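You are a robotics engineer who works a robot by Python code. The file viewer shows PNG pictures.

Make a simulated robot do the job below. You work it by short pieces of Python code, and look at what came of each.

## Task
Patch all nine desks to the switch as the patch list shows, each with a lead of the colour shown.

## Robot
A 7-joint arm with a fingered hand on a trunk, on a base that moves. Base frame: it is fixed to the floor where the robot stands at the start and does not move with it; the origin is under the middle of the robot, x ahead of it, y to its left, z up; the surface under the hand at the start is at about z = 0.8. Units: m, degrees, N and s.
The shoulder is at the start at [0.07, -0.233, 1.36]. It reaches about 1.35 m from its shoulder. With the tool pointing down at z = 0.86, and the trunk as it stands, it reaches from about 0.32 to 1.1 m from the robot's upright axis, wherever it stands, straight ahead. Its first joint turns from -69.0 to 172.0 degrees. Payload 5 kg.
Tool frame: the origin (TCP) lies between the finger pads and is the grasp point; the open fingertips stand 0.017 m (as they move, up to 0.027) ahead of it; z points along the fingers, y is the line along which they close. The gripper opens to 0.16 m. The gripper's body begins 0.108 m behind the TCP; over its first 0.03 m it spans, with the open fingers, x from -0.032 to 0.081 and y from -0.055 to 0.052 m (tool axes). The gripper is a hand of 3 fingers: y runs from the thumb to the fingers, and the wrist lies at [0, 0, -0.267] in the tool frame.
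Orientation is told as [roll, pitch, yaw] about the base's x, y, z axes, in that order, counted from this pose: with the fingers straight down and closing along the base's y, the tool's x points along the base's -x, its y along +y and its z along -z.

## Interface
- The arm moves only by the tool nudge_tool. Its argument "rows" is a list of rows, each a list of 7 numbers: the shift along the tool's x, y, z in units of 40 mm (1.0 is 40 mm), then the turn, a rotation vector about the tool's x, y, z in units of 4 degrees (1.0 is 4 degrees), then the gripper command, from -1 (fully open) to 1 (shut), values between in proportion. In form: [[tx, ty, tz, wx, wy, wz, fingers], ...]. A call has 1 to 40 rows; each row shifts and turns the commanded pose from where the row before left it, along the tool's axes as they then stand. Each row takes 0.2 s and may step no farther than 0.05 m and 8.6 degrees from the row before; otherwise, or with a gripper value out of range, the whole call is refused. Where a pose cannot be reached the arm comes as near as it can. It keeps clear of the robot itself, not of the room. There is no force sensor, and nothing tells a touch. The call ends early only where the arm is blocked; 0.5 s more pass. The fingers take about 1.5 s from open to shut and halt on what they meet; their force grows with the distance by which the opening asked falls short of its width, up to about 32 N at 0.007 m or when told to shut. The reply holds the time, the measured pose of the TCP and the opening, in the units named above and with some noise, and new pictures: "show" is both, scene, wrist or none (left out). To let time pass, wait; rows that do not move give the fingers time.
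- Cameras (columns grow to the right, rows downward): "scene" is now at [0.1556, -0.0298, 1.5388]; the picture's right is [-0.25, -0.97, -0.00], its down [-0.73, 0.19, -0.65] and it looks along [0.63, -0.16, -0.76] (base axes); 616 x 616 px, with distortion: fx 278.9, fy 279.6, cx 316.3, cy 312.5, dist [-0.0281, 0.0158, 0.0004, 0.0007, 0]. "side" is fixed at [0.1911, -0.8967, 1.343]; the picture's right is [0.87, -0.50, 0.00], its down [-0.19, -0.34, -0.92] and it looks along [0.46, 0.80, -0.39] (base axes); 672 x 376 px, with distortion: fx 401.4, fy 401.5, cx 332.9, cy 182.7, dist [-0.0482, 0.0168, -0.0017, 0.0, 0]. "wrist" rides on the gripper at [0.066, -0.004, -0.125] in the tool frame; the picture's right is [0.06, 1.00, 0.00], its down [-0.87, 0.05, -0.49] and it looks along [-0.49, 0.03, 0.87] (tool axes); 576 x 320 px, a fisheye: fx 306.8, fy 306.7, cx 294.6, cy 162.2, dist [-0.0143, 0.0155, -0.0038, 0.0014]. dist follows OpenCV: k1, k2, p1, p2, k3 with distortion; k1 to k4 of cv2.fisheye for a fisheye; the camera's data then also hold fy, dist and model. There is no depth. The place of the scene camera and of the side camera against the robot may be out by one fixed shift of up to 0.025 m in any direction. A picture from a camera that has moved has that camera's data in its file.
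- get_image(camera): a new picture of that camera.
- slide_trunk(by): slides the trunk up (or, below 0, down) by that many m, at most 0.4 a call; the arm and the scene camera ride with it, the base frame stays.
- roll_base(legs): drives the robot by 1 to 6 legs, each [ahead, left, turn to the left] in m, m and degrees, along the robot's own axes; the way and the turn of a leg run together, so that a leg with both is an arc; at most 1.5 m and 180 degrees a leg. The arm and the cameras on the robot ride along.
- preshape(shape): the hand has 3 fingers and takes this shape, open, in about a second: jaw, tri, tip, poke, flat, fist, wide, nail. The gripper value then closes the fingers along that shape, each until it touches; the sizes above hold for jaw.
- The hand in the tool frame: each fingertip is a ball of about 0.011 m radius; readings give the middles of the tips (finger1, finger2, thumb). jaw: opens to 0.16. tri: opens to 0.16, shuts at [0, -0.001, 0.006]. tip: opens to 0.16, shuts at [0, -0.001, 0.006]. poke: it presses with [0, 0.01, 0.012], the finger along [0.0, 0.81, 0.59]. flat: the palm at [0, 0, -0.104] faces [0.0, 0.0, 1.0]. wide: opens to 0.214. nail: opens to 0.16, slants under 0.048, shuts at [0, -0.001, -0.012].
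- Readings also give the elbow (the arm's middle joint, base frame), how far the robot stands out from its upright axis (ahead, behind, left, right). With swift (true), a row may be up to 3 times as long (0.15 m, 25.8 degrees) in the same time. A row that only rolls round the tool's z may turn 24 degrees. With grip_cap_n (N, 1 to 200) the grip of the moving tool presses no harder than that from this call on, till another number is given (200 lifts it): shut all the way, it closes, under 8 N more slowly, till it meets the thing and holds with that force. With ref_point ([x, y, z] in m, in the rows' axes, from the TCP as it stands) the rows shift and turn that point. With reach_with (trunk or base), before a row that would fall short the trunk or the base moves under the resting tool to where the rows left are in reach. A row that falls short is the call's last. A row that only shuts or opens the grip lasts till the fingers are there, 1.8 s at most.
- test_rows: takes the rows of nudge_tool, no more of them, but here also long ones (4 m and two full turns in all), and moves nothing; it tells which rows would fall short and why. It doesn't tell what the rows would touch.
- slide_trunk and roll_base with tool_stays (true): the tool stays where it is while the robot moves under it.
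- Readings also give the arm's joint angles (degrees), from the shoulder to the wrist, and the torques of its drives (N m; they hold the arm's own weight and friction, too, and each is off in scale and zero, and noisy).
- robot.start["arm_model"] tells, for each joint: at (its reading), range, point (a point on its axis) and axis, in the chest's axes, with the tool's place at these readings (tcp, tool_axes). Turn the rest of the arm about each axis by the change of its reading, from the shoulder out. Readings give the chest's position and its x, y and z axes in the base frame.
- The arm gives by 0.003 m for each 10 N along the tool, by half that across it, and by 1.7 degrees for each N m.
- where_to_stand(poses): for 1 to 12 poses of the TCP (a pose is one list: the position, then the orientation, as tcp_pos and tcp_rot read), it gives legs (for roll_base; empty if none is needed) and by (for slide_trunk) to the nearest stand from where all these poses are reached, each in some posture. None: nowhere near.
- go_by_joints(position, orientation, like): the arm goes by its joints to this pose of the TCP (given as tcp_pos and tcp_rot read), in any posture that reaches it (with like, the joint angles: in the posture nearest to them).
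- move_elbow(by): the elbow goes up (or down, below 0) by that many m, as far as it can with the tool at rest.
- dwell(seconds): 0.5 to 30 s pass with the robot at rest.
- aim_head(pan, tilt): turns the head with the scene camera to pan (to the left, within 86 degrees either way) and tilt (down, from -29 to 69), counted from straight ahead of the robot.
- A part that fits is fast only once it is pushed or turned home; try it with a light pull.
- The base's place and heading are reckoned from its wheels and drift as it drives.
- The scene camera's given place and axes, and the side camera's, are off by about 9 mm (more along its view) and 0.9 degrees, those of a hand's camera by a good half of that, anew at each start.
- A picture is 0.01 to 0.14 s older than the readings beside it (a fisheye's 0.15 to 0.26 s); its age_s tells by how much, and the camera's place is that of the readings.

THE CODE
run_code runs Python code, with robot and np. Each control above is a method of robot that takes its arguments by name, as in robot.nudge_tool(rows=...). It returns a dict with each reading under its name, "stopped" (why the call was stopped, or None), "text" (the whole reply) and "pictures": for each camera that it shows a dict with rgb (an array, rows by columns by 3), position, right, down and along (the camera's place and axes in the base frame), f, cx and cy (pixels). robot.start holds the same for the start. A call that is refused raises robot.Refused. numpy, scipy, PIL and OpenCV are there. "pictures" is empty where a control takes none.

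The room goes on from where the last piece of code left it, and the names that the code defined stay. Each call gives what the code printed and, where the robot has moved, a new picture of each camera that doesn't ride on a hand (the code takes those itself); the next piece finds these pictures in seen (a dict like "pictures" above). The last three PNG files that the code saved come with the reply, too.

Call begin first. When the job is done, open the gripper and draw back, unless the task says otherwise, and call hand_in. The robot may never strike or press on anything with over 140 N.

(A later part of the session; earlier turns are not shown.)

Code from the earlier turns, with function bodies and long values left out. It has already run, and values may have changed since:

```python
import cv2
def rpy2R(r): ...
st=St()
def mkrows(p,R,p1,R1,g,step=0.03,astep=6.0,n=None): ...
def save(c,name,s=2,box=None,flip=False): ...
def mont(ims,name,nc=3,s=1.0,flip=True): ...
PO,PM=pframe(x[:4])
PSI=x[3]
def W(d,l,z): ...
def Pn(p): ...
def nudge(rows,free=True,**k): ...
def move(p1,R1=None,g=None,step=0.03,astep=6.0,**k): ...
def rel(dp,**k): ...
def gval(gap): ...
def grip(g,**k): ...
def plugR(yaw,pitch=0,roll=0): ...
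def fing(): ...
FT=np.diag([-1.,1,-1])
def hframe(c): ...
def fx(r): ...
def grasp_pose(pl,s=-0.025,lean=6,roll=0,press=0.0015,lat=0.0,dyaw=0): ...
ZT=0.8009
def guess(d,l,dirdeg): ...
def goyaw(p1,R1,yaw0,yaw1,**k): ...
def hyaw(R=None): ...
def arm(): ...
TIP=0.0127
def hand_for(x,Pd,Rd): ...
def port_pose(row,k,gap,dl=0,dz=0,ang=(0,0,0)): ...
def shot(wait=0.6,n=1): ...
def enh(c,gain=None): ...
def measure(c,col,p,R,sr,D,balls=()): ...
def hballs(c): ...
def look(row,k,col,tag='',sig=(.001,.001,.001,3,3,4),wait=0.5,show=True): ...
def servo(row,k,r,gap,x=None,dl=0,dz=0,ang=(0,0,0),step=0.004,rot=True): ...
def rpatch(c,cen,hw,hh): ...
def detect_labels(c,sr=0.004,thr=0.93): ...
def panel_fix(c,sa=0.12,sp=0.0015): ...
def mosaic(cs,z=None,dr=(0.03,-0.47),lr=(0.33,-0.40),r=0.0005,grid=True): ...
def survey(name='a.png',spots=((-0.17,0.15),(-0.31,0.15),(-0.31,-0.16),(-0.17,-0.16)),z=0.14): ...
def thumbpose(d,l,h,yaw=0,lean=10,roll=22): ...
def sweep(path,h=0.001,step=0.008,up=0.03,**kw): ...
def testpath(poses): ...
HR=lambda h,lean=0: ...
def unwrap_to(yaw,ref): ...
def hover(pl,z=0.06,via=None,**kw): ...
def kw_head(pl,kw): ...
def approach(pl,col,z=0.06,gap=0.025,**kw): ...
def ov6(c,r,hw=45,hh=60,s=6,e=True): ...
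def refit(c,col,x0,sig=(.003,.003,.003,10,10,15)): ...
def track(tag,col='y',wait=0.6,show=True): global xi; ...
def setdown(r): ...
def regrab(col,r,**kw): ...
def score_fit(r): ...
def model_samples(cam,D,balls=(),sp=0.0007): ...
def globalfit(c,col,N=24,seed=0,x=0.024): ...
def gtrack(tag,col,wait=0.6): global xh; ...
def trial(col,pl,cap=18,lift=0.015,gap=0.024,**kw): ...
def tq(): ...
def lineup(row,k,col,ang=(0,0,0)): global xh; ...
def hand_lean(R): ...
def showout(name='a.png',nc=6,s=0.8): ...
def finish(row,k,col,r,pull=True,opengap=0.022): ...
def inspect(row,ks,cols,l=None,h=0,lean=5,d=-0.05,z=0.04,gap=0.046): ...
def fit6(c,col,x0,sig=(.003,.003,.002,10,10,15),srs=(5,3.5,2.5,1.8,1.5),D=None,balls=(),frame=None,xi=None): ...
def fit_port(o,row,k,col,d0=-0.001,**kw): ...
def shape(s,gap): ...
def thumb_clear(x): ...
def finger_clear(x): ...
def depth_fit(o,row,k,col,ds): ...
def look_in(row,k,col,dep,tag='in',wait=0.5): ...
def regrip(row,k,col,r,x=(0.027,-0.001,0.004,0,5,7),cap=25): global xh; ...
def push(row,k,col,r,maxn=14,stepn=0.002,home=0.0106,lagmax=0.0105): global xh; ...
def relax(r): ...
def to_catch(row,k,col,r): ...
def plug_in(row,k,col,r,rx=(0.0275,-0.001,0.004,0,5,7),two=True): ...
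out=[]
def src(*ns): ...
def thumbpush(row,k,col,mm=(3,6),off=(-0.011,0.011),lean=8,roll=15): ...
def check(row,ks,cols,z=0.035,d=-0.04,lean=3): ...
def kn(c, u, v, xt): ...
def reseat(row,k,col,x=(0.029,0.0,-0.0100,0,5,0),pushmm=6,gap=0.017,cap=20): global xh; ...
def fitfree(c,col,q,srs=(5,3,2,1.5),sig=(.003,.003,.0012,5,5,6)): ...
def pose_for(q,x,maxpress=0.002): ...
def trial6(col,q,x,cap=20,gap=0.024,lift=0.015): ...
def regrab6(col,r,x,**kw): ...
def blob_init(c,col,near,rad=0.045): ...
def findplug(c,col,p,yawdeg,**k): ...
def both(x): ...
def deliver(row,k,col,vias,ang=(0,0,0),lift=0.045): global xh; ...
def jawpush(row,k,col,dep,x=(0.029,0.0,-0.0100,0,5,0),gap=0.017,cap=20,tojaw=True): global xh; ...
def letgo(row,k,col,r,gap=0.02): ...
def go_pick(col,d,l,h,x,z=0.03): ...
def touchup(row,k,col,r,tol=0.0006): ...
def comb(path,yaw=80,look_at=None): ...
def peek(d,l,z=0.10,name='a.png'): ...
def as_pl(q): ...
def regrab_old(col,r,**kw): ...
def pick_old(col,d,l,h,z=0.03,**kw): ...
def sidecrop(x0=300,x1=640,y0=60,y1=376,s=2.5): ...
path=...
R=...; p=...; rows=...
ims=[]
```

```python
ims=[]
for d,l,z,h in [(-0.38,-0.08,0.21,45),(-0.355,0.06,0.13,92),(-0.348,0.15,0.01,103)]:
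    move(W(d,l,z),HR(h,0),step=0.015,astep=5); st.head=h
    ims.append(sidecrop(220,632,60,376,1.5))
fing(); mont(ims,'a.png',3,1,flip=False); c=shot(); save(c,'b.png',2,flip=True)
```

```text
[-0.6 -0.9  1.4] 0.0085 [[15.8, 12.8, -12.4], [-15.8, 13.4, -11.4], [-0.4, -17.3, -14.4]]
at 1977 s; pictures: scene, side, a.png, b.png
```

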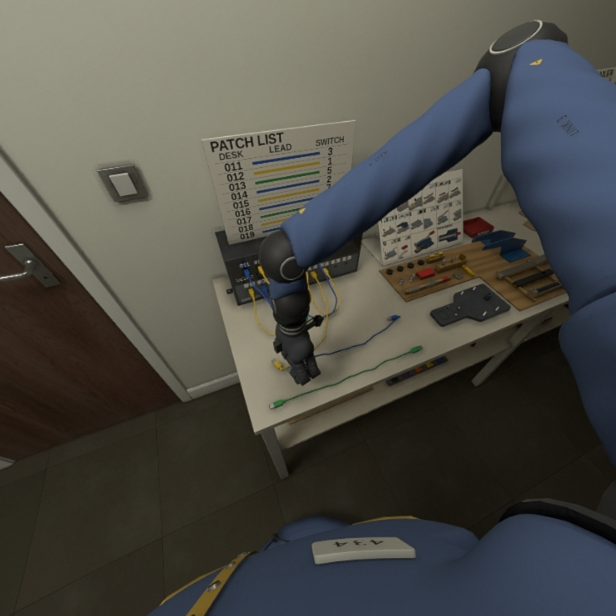

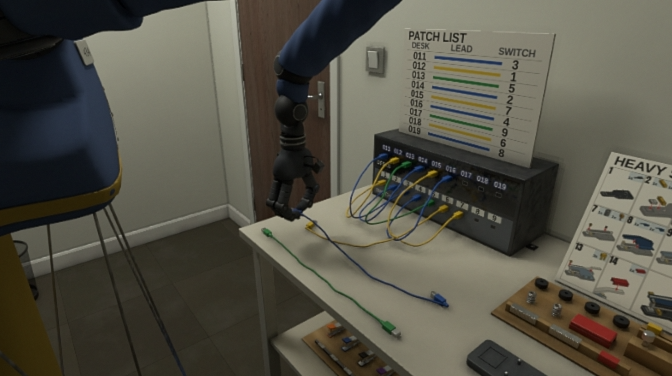

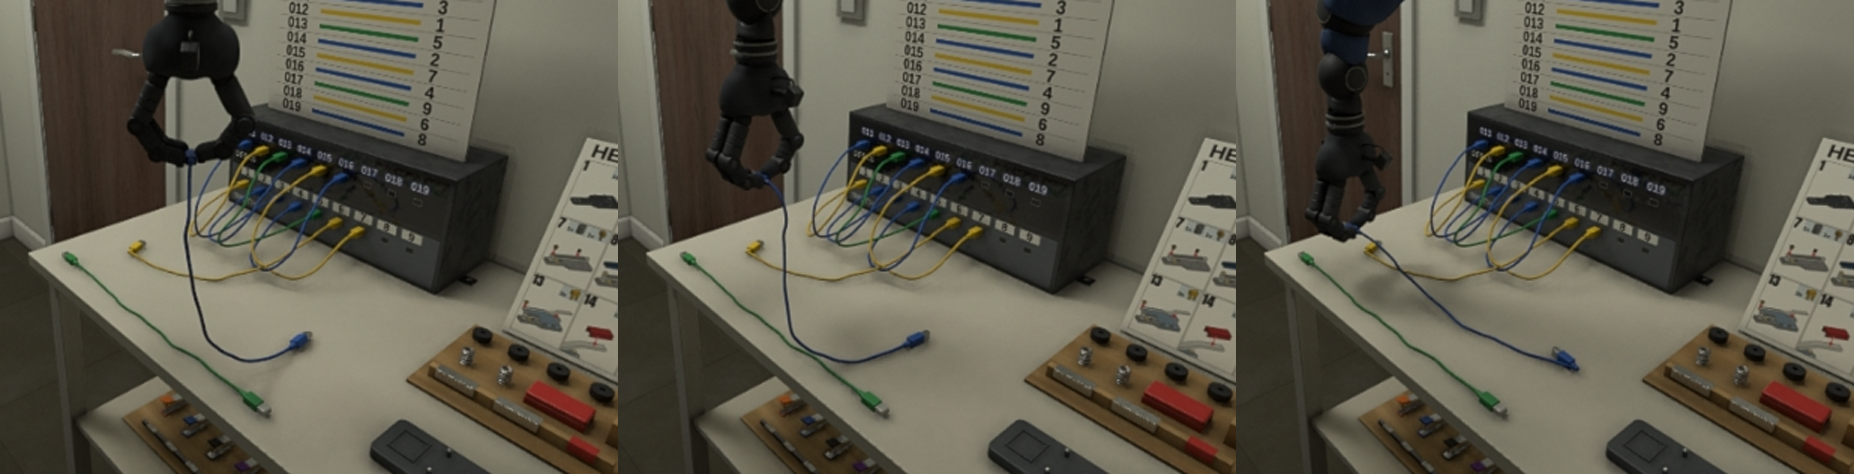

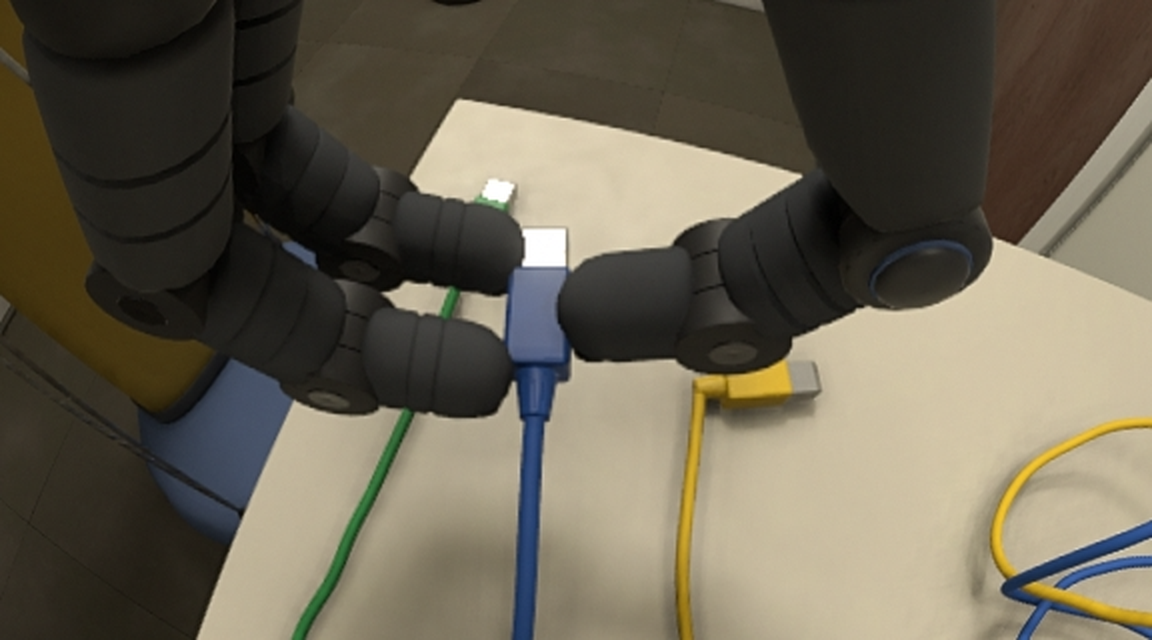

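```python
ims=[]
for d,l,z,h in [(-0.343,0.20,-0.02,100),(-0.338,0.255,-0.03,97)]:
    move(W(d,l,z),HR(h,0),step=0.008,astep=5); st.head=h
    ims.append(sidecrop(220,520,170,376,2.5))
fing(); mont(ims,'a.png',3,1,flip=False); out.clear()
c=shot(); r=fit6(c,'b',[0.0115,-0.001,0.005,0,0,-3],balls=hballs(c),frame=hframe(c),srs=(5,3,2,1.5),sig=(.003,.003,.002,6,6,8)); print(fx(r)); save(c,'b.png',2,flip=True)
```

```text
[ 0.  -0.6 -0.5] 0.0085 [[15.8, 12.8, -12.4], [-15.8, 13.4, -11.4], [-0.4, -17.3, -14.4]]
[12.42 -1.02  7.2 ] ypr [ 1.8 -3.1 -3.3] n 93 rms 0.07
at 1982 s; pictures: scene, side, b.png
```

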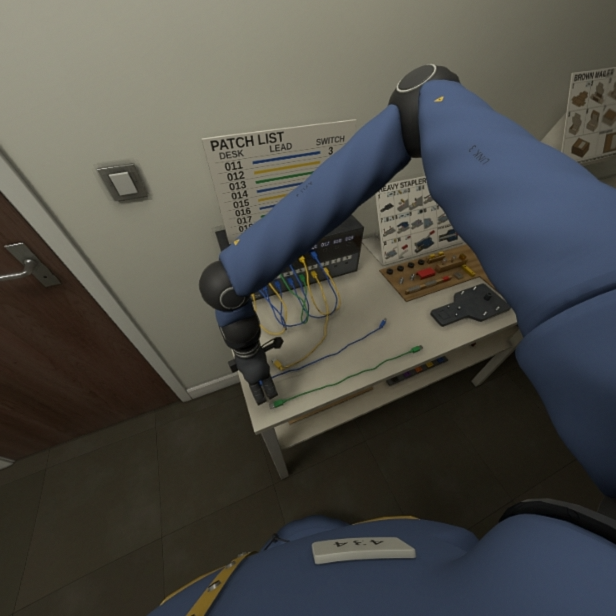

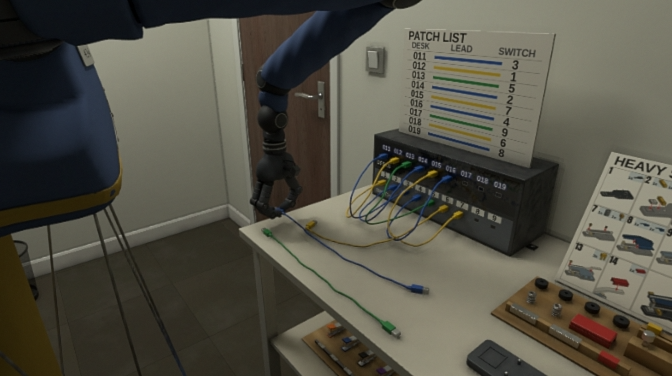

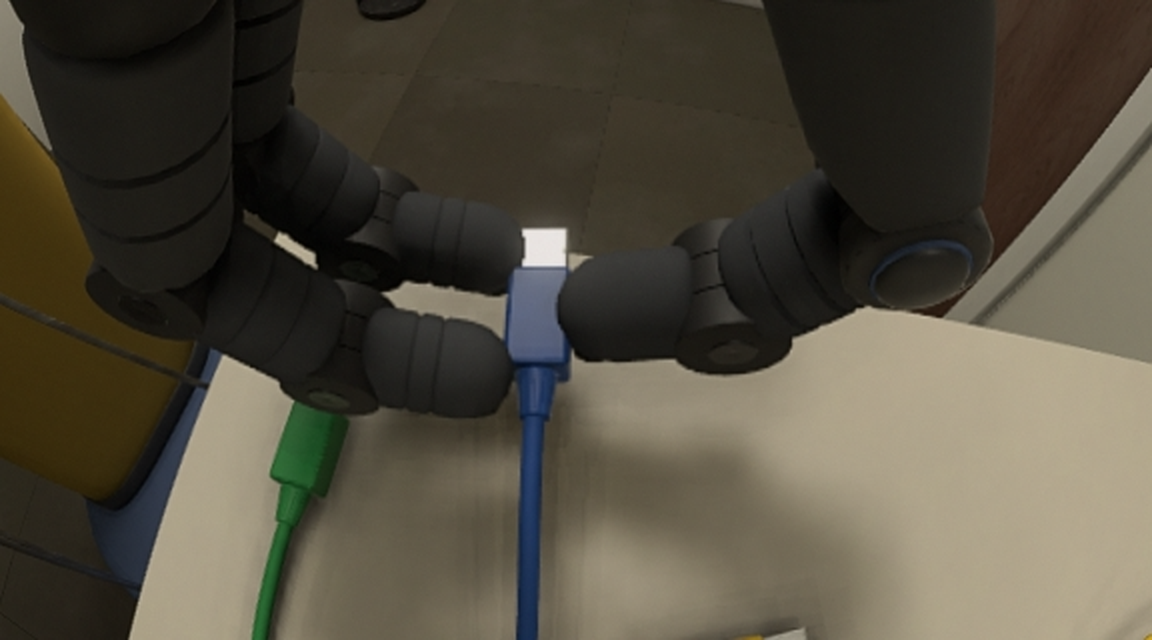

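```python
rel((0.006,0,0))
setdown(r); move(st.p+[0,0,0.06]); 
goyaw(W(-0.33,0.12,0.15),rpy2R([0,12,PSI]),PSI+st.head,PSI); st.head=0
survey(spots=((-0.33,0.12),(-0.33,-0.15),(-0.19,-0.15)),z=0.15); st.head=0
```

```text
at 1998 s; pictures: scene, side, a.png
```

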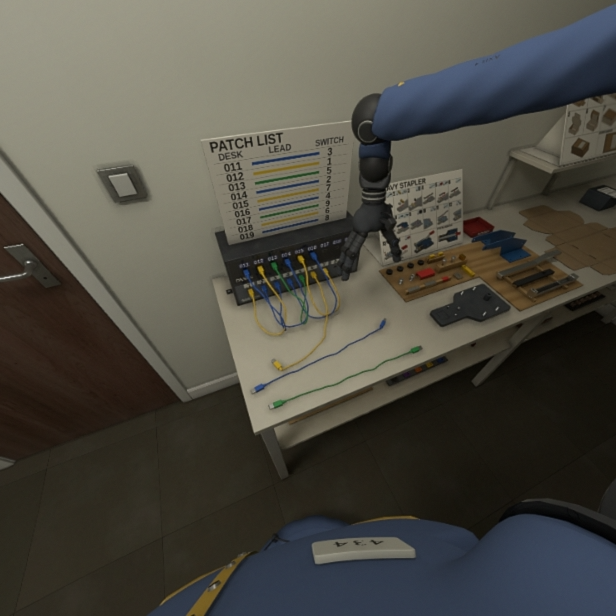

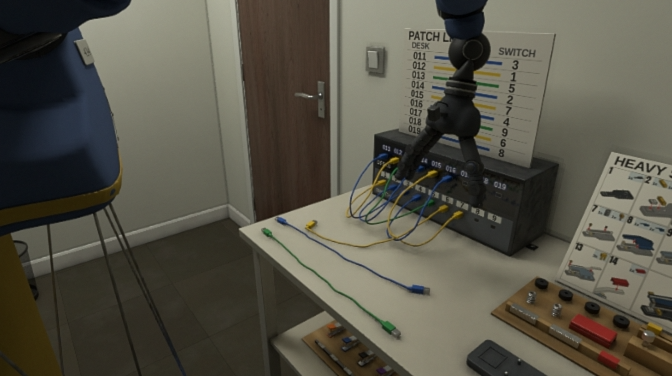

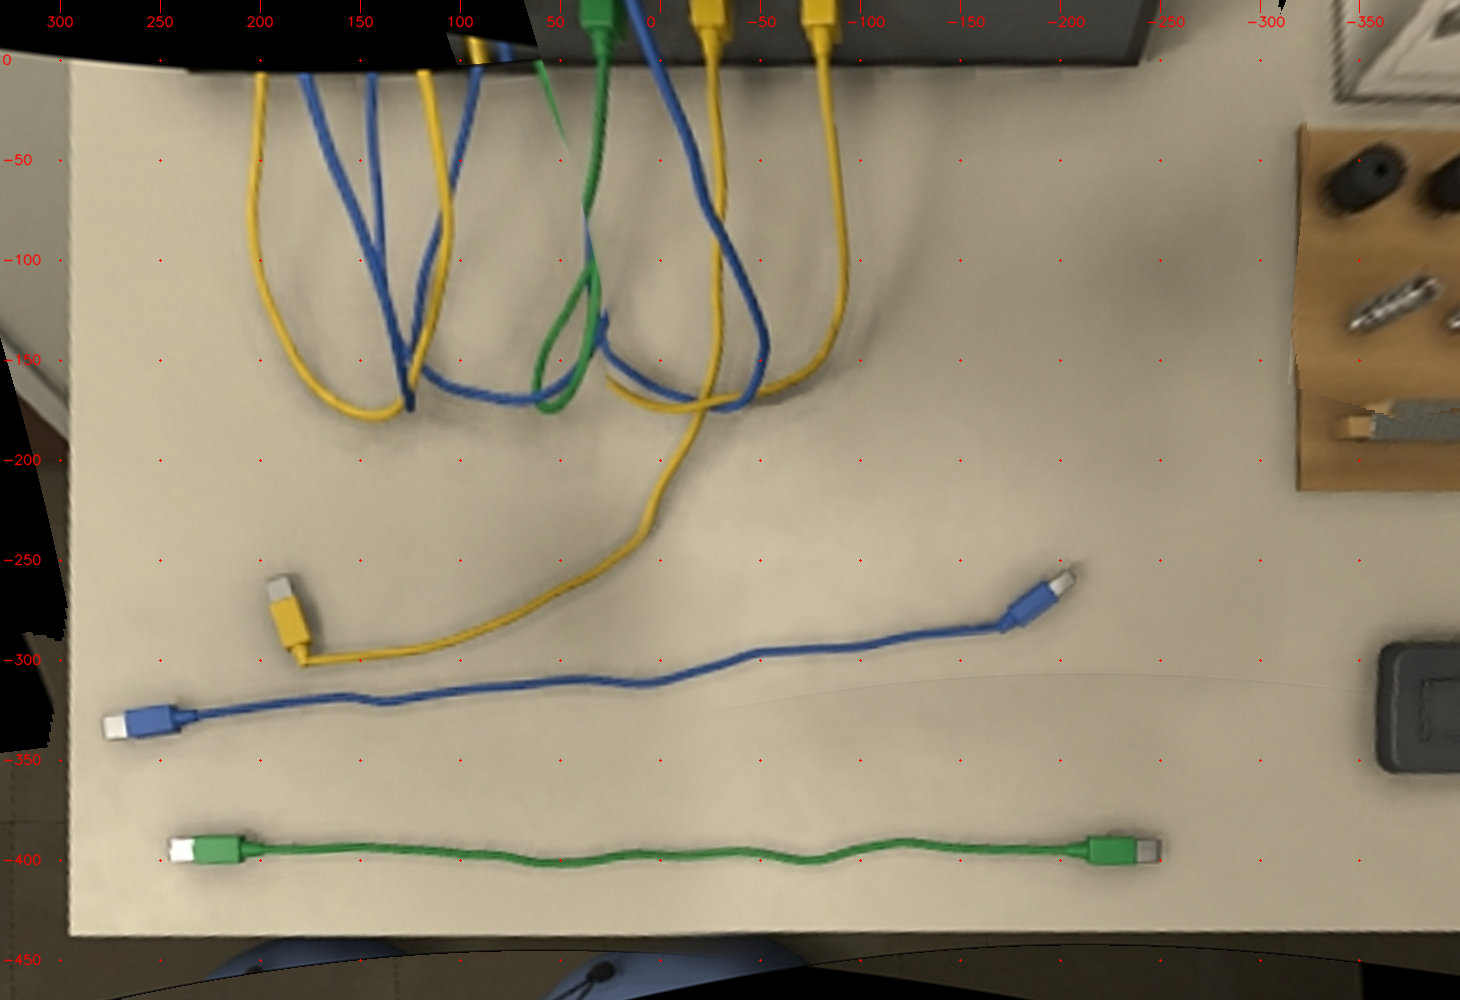

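```python
def closelook(col,d,l,h,z=-0.015):
    g=guess(d,l,h); grip(gval(0.07)) if abs(st.g-gval(0.07))>0.01 else None
    p=g['p']-plugR(g['yaw'])@[0.025,0,0]; p[2]=W(0,0,z)[2]
    goyaw(p+[0,0,0.05],HR(h,3),PSI+st.head,PSI+h) if abs(h-st.head)>1 else move(p+[0,0,0.05],HR(h,3)); st.head=h; move(p); c=shot(); st.c=c
    mu,ax=blob_init(c,col,(d,l)); ax=h+((ax-h+90)%180-90); res=[]
    for roll,zz in ((0,0.0056),(90,0.0068)):
        best=None
        for ds in (0,0.003):
            g=guess(mu[0],mu[1],ax); p0=g['p']+plugR(g['yaw'])@[ds,0,0]; p0[2]=ZT+zz
            q=fit6(c,col,np.r_[Pn(p0),ax,0,roll],frame=(PO,PM),balls=hballs(c),sig=(.004,.004,.0007,8,4,5),srs=(8,5,3,2,1.5))
            if q is not None and (best is None or score_fit(q)>score_fit(best)): best=q
        if best is not None: print(roll,fx(best),round(score_fit(best))); out.append(ov6(c,best,40,55,5)); res.append(best)
    return res
out.clear()
move(W(-0.25,-0.17,0.10),HR(0,0))
res=closelook('b',-0.271,-0.187,-50); showout(nc=2,s=1)
```

```text
0 [-262.15 -196.85  -53.99] ypr [-52.4  -5.6  10.2] n 88 rms 0.32 55
90 [-263.6  -195.56  -52.74] ypr [-52.9  -2.1  90.5] n 150 rms 0.16 127
at 2005 s; pictures: scene, side, a.png
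```

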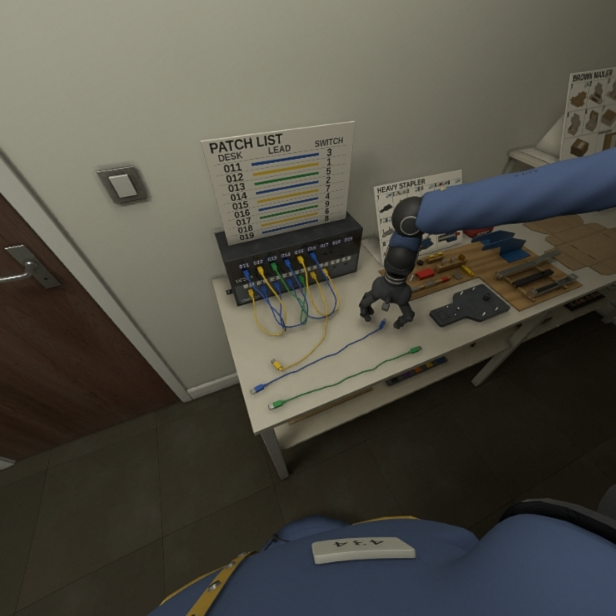

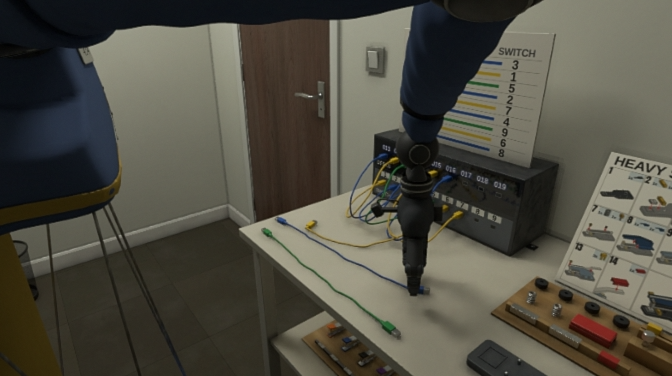

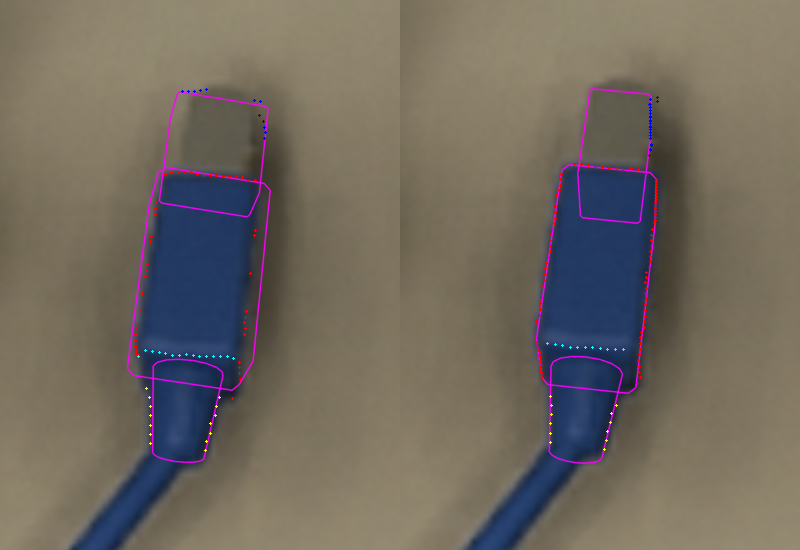

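```python
def topple(q,side=1,yaw=20,prof=((0.0195,-0.0005),(0.0170,-0.0005),(0.011,0.005),(0.004,0.0075),(0.0,0.0075))):
    h=np.radians(q['x'][3]); ax=np.array([np.cos(h),np.sin(h)]); lf=np.array([-ax[1],ax[0]])*side
    ctr=q['x'][:2]-0.0116*ax
    if Pn(st.p)[2]<0.03: move(st.p+[0,0,0.05])
    grip(gval(0.10)); s0=ctr+lf*0.023
    p,R=thumbpose(*s0,0.07,yaw=yaw); goyaw(p,R,PSI+st.head,PSI+yaw); st.head=yaw
    move(*thumbpose(*s0,0.02,yaw=yaw)); move(*thumbpose(*s0,0.0,yaw=yaw),step=0.006,free=False)
    rows=[]; p,R=st.p,st.R
    for a,z in prof:
        p1,R1=thumbpose(*(ctr+lf*a),z,yaw=yaw); rows+=mkrows(p,R,p1,R1,st.g,0.003,5); p,R=p1,R1
    nudge(rows,free=False); move(st.p+[0,0,0.06],step=0.015)
topple(res[1])
out.clear(); res=closelook('b',-0.280,-0.193,-60); showout(nc=2,s=1)
```

```text
0 [-285.76 -203.56  -53.79] ypr [-85.9  -3.8   8. ] n 135 rms 0.17 96
90 [-284.82 -203.52  -53.09] ypr [-86.8  -6.6  99.3] n 132 rms 0.19 88
at 2020 s; pictures: scene, side, a.png
```

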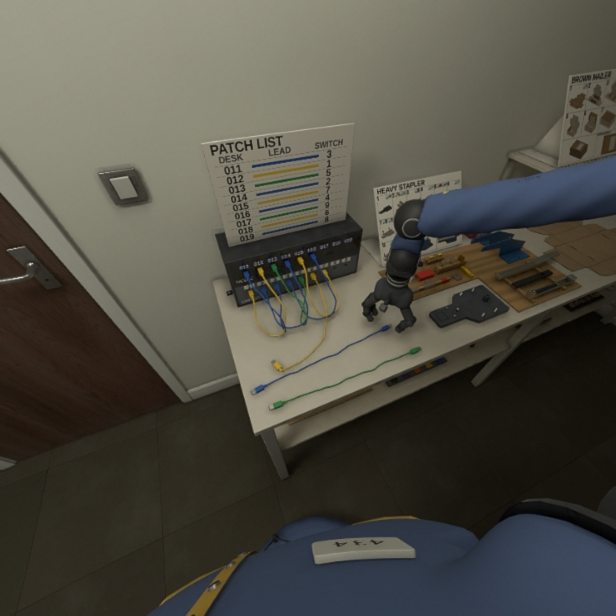

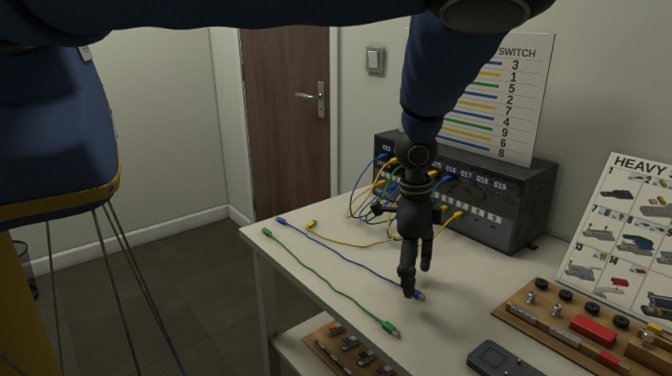

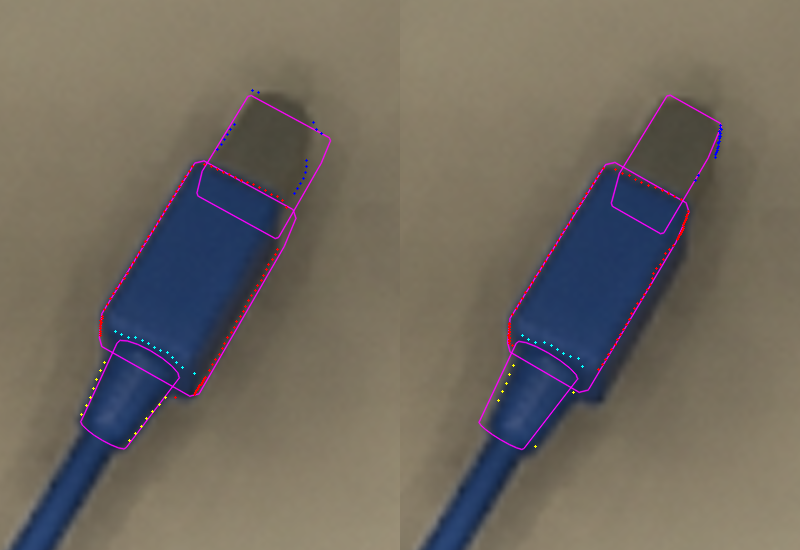

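```python
def rollover(q,side=1,yaw=20,off=0.003,h=0.0120,drag=0.016):
    hd=np.radians(q['x'][3]); ax=np.array([np.cos(hd),np.sin(hd)]); rt=np.array([ax[1],-ax[0]])*side
    ctr=q['x'][:2]-0.0116*ax; s0=ctr+rt*off
    if Pn(st.p)[2]<0.03: move(st.p+[0,0,0.05])
    grip(gval(0.10))
    p,R=thumbpose(*s0,0.07,yaw=yaw); goyaw(p,R,PSI+st.head,PSI+yaw); st.head=yaw
    move(*thumbpose(*s0,0.022,yaw=yaw)); t0=tq(); move(*thumbpose(*s0,h,yaw=yaw),step=0.003,free=False); print(np.round(tq()-t0,2)); c=shot()
    move(*thumbpose(*(s0+rt*drag),h,yaw=yaw),step=0.002,free=False); c2=shot(); move(st.p+[0,0,0.06],step=0.015)
    return c,c2
out.clear(); res=closelook('b',-0.286,-0.192,-86)
ca,cb=rollover(res[1])
res=closelook('b',-0.297,-0.192,-95); showout(nc=4,s=1)
mont([np.ascontiguousarray(x['rgb'][::-1,::-1]) for x in (ca,cb)],'b.png',2,1.5,flip=False)
```

```text
0 [-285.07 -202.51  -53.91] ypr [-83.4  -5.2   3. ] n 84 rms 0.21 60
90 [-286.4  -200.53  -52.23] ypr [-85.4  -1.7  89.2] n 150 rms 0.21 113
[-3.93 -1.44 -2.72 -0.24 -0.48  0.08 -0.04]
0 [-283.74 -204.04  -53.95] ypr [-81.1  -5.5   1.6] n 106 rms 0.26 73
90 [-285.55 -201.84  -51.9 ] ypr [-83.   -1.3  90.2] n 133 rms 0.28 95
at 2040 s; pictures: scene, side, a.png, b.png
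```

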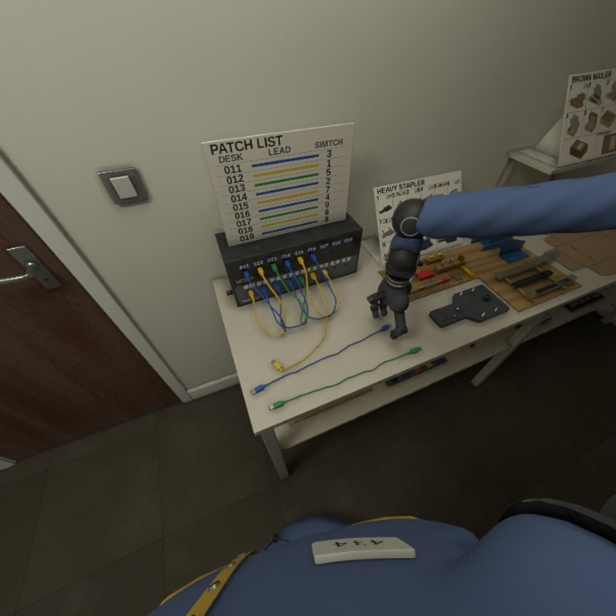

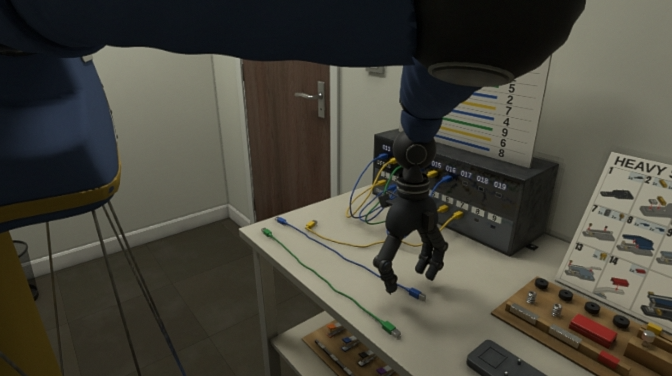

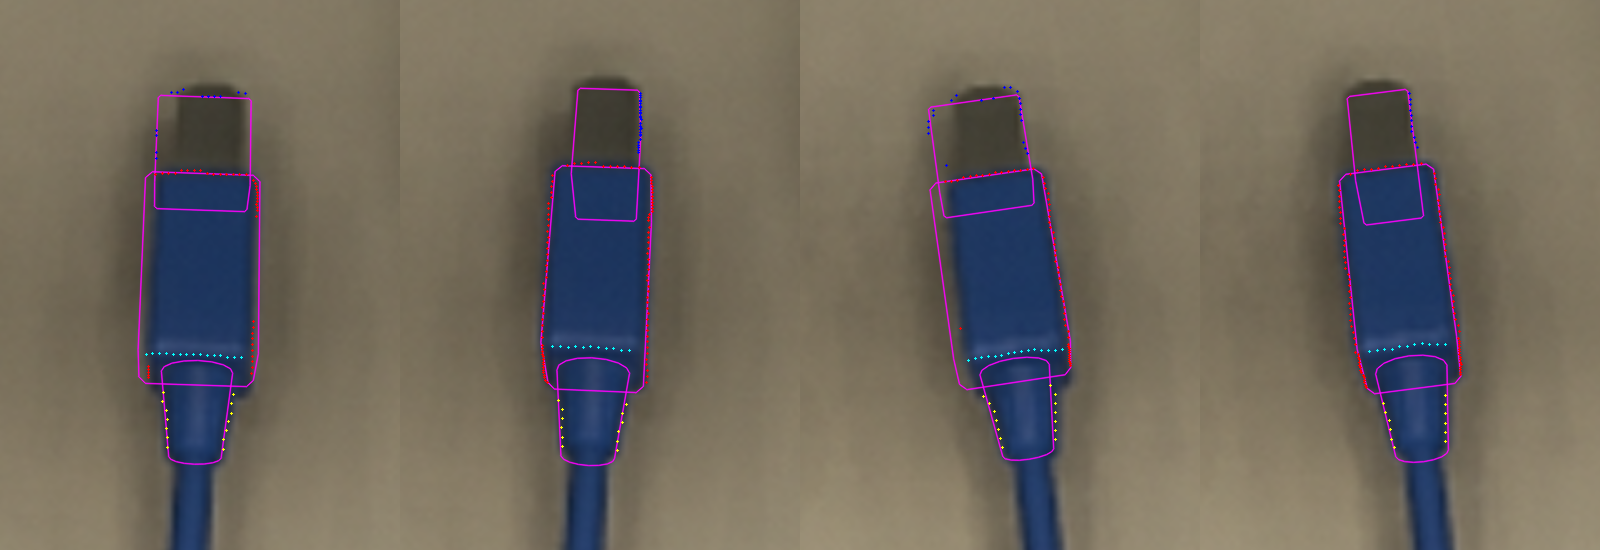

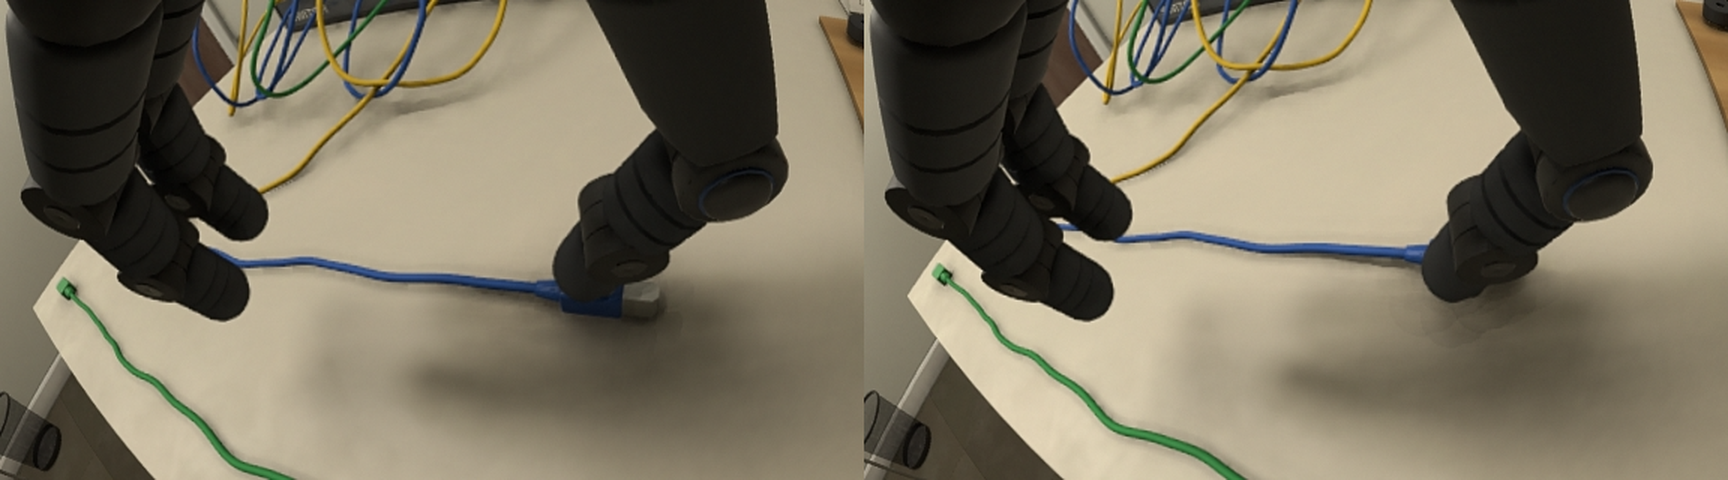

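```python
out.clear()
ca,cb=rollover(res[1],off=0.0,h=0.0105,drag=0.020)
print(np.round(Pn(ca['tcp']+ca['R']@ca['tips'][2])*1000,1),np.round(Pn(cb['tcp']+cb['R']@cb['tips'][2])*1000,1))
res=closelook('b',-0.297,-0.192,-90); showout(nc=4,s=1)
mont([np.ascontiguousarray(x['rgb'][::-1,::-1]) for x in (ca,cb)],'b.png',2,1.5,flip=False)
```

```text
[-7.08 -0.54 -4.45 -0.1  -0.64 -0.22  0.02]
[-285.8 -191.1  -31.2] [-306.5 -194.5  -33.9]
0 [-285.33 -203.88  -54.03] ypr [-83.1  -4.7   9.9] n 98 rms 0.18 66
90 [-285.71 -201.97  -52.74] ypr [-83.3  -1.9  89.7] n 150 rms 0.12 129
at 2059 s; pictures: scene, side, a.png, b.png
```

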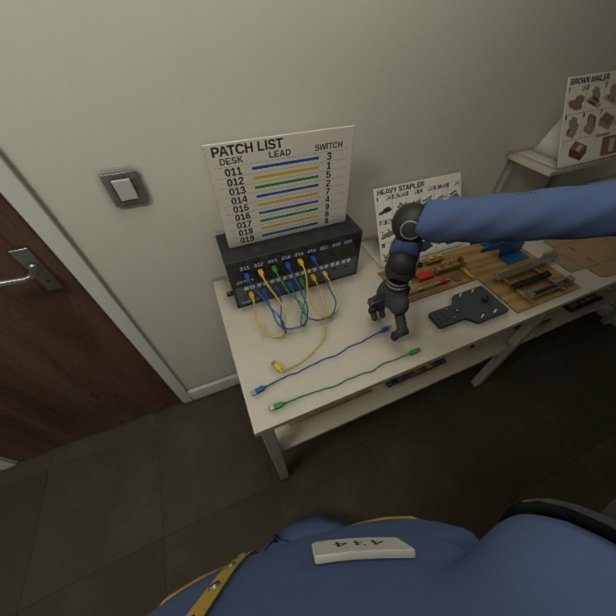

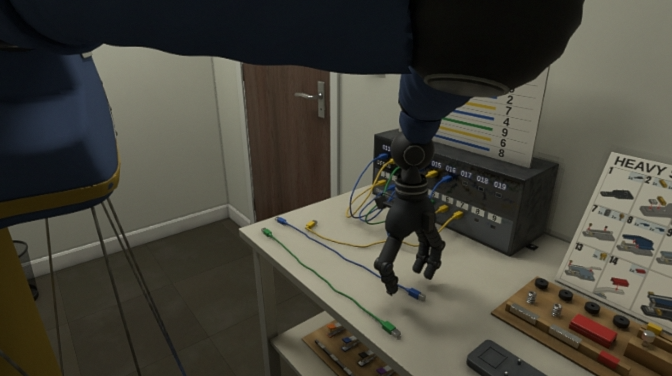

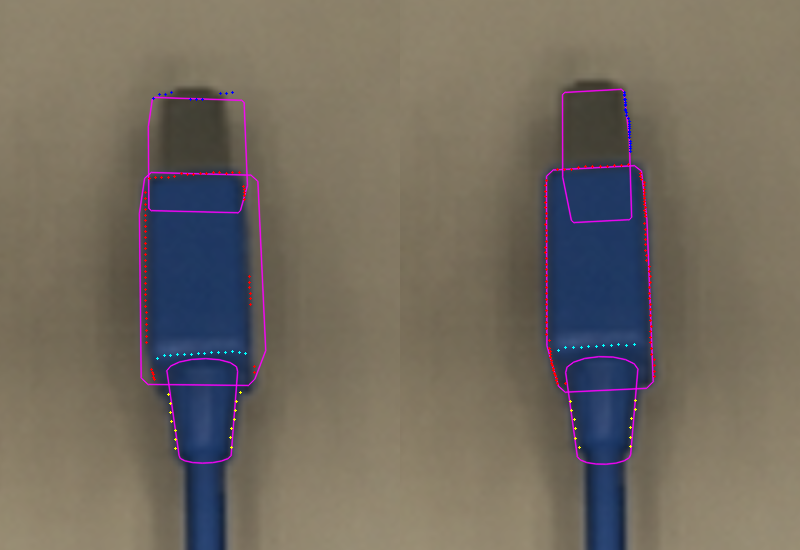

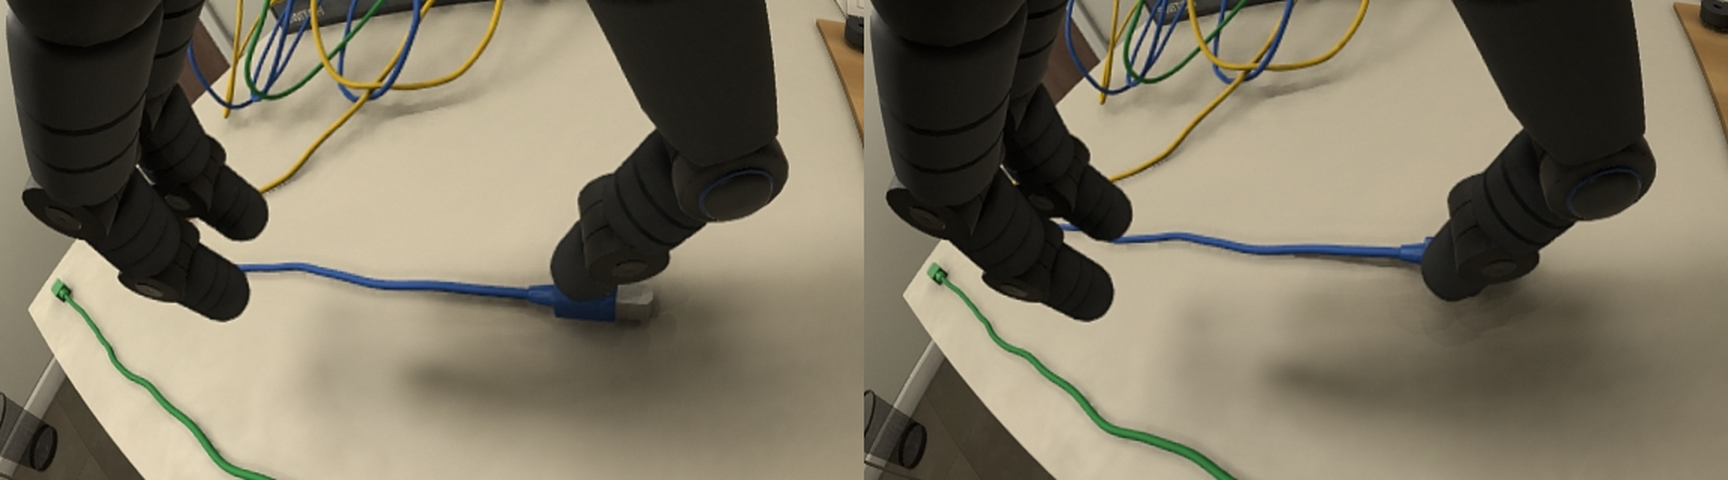

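```python
out.clear()
q=res[1]; pl=as_pl(q); SID=dict(s=-0.0235,lean=5,roll=6,press=0.0005)
gp,gR=grasp_pose(pl,**SID); move(gp+[0,0,0.03],gR); grip(gval(0.023)); move(gp+[0,0,0.012],gR); move(gp,gR,step=0.004,free=False); fing()
grip(1.0,grip_cap_n=5,free=False); robot.dwell(seconds=0.8); move(gp+[0,0,0.02],gR,step=0.004); grip(1.0,grip_cap_n=15); c=shot(1.2); fing()
def sidefit(c,col):
    R_=[]
    for ro in (50,65,80,95):
      for pi in (0,10):
        for z in (0.002,0.006):
            r=fit6(c,col,[0.0245,-0.001,z,0,pi,ro],balls=hballs(c),frame=hframe(c),srs=(6,4,2.5,1.5),sig=(.004,.004,.003,10,10,15))
            if r is not None: r['score']=score_fit(r); R_.append(r)
    R_.sort(key=lambda r:-r['score'])
    for r in R_[:4]: print(round(r['score']),fx(r))
    return R_[0]
r=sidefit(c,'b'); out.append(ov6(c,r,40,55,5)); showout(nc=2,s=1)
```

```text
[0.3 0.6 1.9] 0.0225 [[15.2, 22.3, -12.1], [-14.7, 21.9, -11.9], [-0.3, -23.1, -14.0]]
[-0.1 -1.3 -0.1] 0.0036 [[14.8, 10.2, -12.4], [-14.4, 12.5, -11.3], [0.4, -15.8, -13.4]]
63 [22.22 -3.06  6.69] ypr [-4.3  1.4 86.8] n 77 rms 0.18
61 [22.21 -3.07  6.68] ypr [-4.3  1.5 86.8] n 77 rms 0.18
60 [22.59 -3.05  6.21] ypr [-4.4  1.1 86.7] n 77 rms 0.20
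60 [22.61 -3.04  6.18] ypr [-4.4  1.1 86.7] n 77 rms 0.19
at 2068 s; pictures: scene, side, a.png
```

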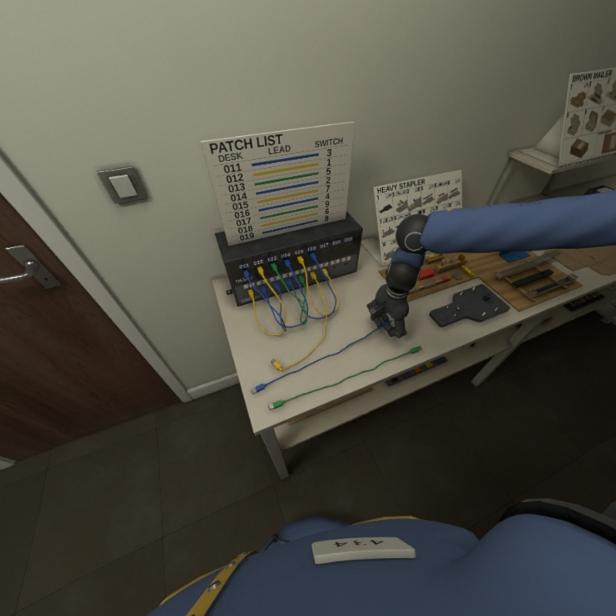

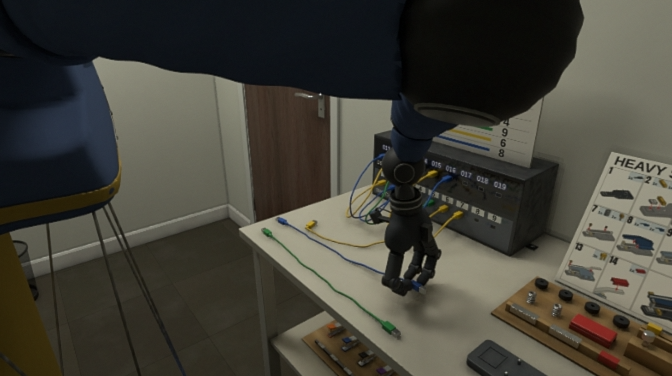

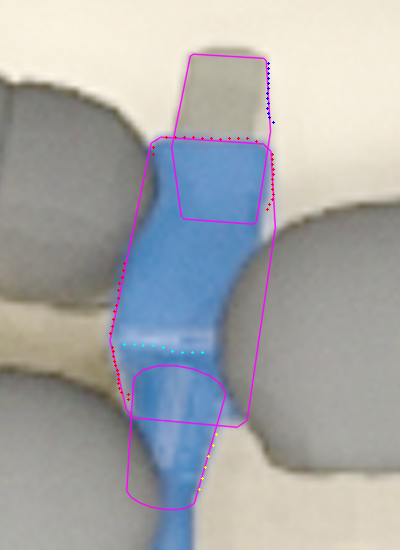

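```python
Rr=plugR(PSI-65)@plugR(0,30,0)@plugR(0,0,53)@FT
F=Rr@FT
pts=[(np.array([0,-0.022,0.0133]),0.0147),(np.array([0,-0.047,0.021]),0.0125),(np.array([0,-0.069,0.05]),0.0135),(np.array([0,-0.045,0.11]),0.025),(np.array([-0.066,0,0.125]),0.025)]
low=min((F@p)[2]-rr for p,rr in pts); tipz=(F@(r['x'][:3]+plugR(*r['x'][3:])@[TIP,0,0]))[2]-0.006
print('lowest hand %.1f, plug tip %.1f'%(low*1000,tipz*1000))
P=W(-0.275,-0.178,0); P[2]=ZT-min(low,tipz)+0.002
testpath([(P+[0,0,0.03],st.R),(P+[0,0,0.025],Rr),(P,Rr)])
```

```text
lowest hand -35.2, plug tip -22.9
4 every row is in reach
fingertips at the last pose, as now bent (base frame): [[0.658, -0.376, 0.859], [0.675, -0.396, 0.845], [0.646, -0.387, 0.834]]
at 2068 s; pictures: scene, side
```

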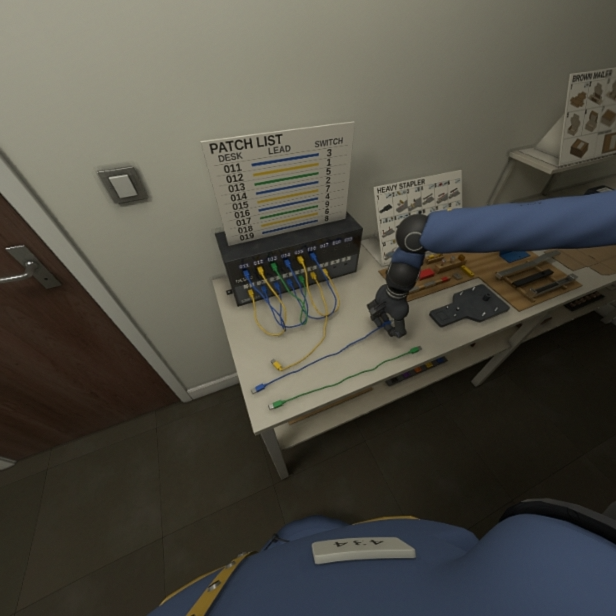

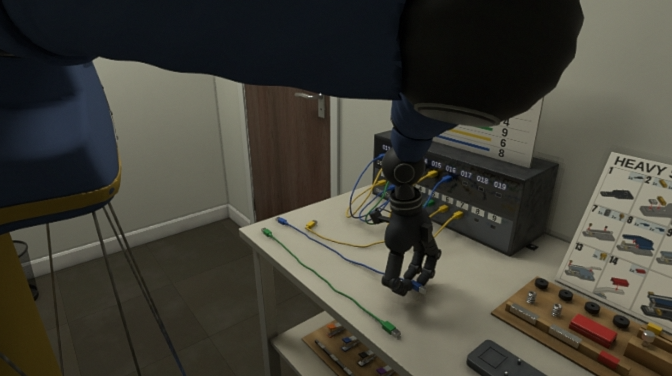

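```python
Rr=plugR(PSI-70)@plugR(0,38,0)@plugR(0,0,53)@FT; F=Rr@FT
low=min((F@p)[2]-rr for p,rr in pts); tipz=(F@(r['x'][:3]+plugR(*r['x'][3:])@[TIP,0,0]))[2]-0.006
print('lowest hand %.1f, plug tip %.1f'%(low*1000,tipz*1000))
P=W(-0.272,-0.172,0); P[2]=ZT-min(low,tipz)+0.002
R0=st.R.copy(); move(P+[0,0,0.03],step=0.012); move(P+[0,0,0.02],Rr,astep=5); move(P,Rr,step=0.005,free=False); fing()
a=sidecrop(330,530,220,370,4)
grip(gval(0.024),free=False); robot.dwell(seconds=0.5); b=sidecrop(330,530,220,370,4)
move(st.p+st.R@[0,0,-0.012]+[0,0,0.006],step=0.006); move(st.p+st.R@[0,0,-0.02]+[0,0,0.04],step=0.012)
move(W(-0.29,-0.18,0.05),HR(-75,0),astep=6); st.head=-75
out.clear(); res=closelook('b',-0.272,-0.19,-75); showout(nc=4,s=1); mont([a,b],'b.png',2,1,flip=False)
```

```text
lowest hand -33.2, plug tip -27.0
  off command by [-1.  -0.9 -0.5] [  1.6  -8.2 -73.9]
  off command by [-0.2  0.4  1.2] [ 20.1  58.8 -22.3]
[4.3 0.7 6.3] 0.003 [[15.2, 10.9, -12.4], [-14.4, 12.5, -11.3], [0.4, -15.8, -13.4]]
  off command by [ 7.5 -2.8  0.4] [ 20.4  41.9 -11.8]
  off command by [ 1.2 -5.3 -3.7] [ 19.8  39.6 -11.2]
  off command by [-14.7  -7.3  -6.9] [  9.7 -36.3 -41.7]
  off command by [-8.8 -4.5 -4.9] [  6.6 -25.4 -29.1]
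  off command by [-14.1   4.4  -3.2] [ -2.6 -35.4 -28.7]
  off command by [ 4.  -7.1  0.7] [ -2.1 -24.9 -20. ]
0 [-254.96 -215.61  -54.19] ypr [-129.8   -0.1    4.7] n 119 rms 0.29 69
90 [-252.96 -215.54  -52.69] ypr [-126.6    2.5  107.3] n 121 rms 0.21 83
at 2086 s; pictures: scene, side, a.png, b.png
```

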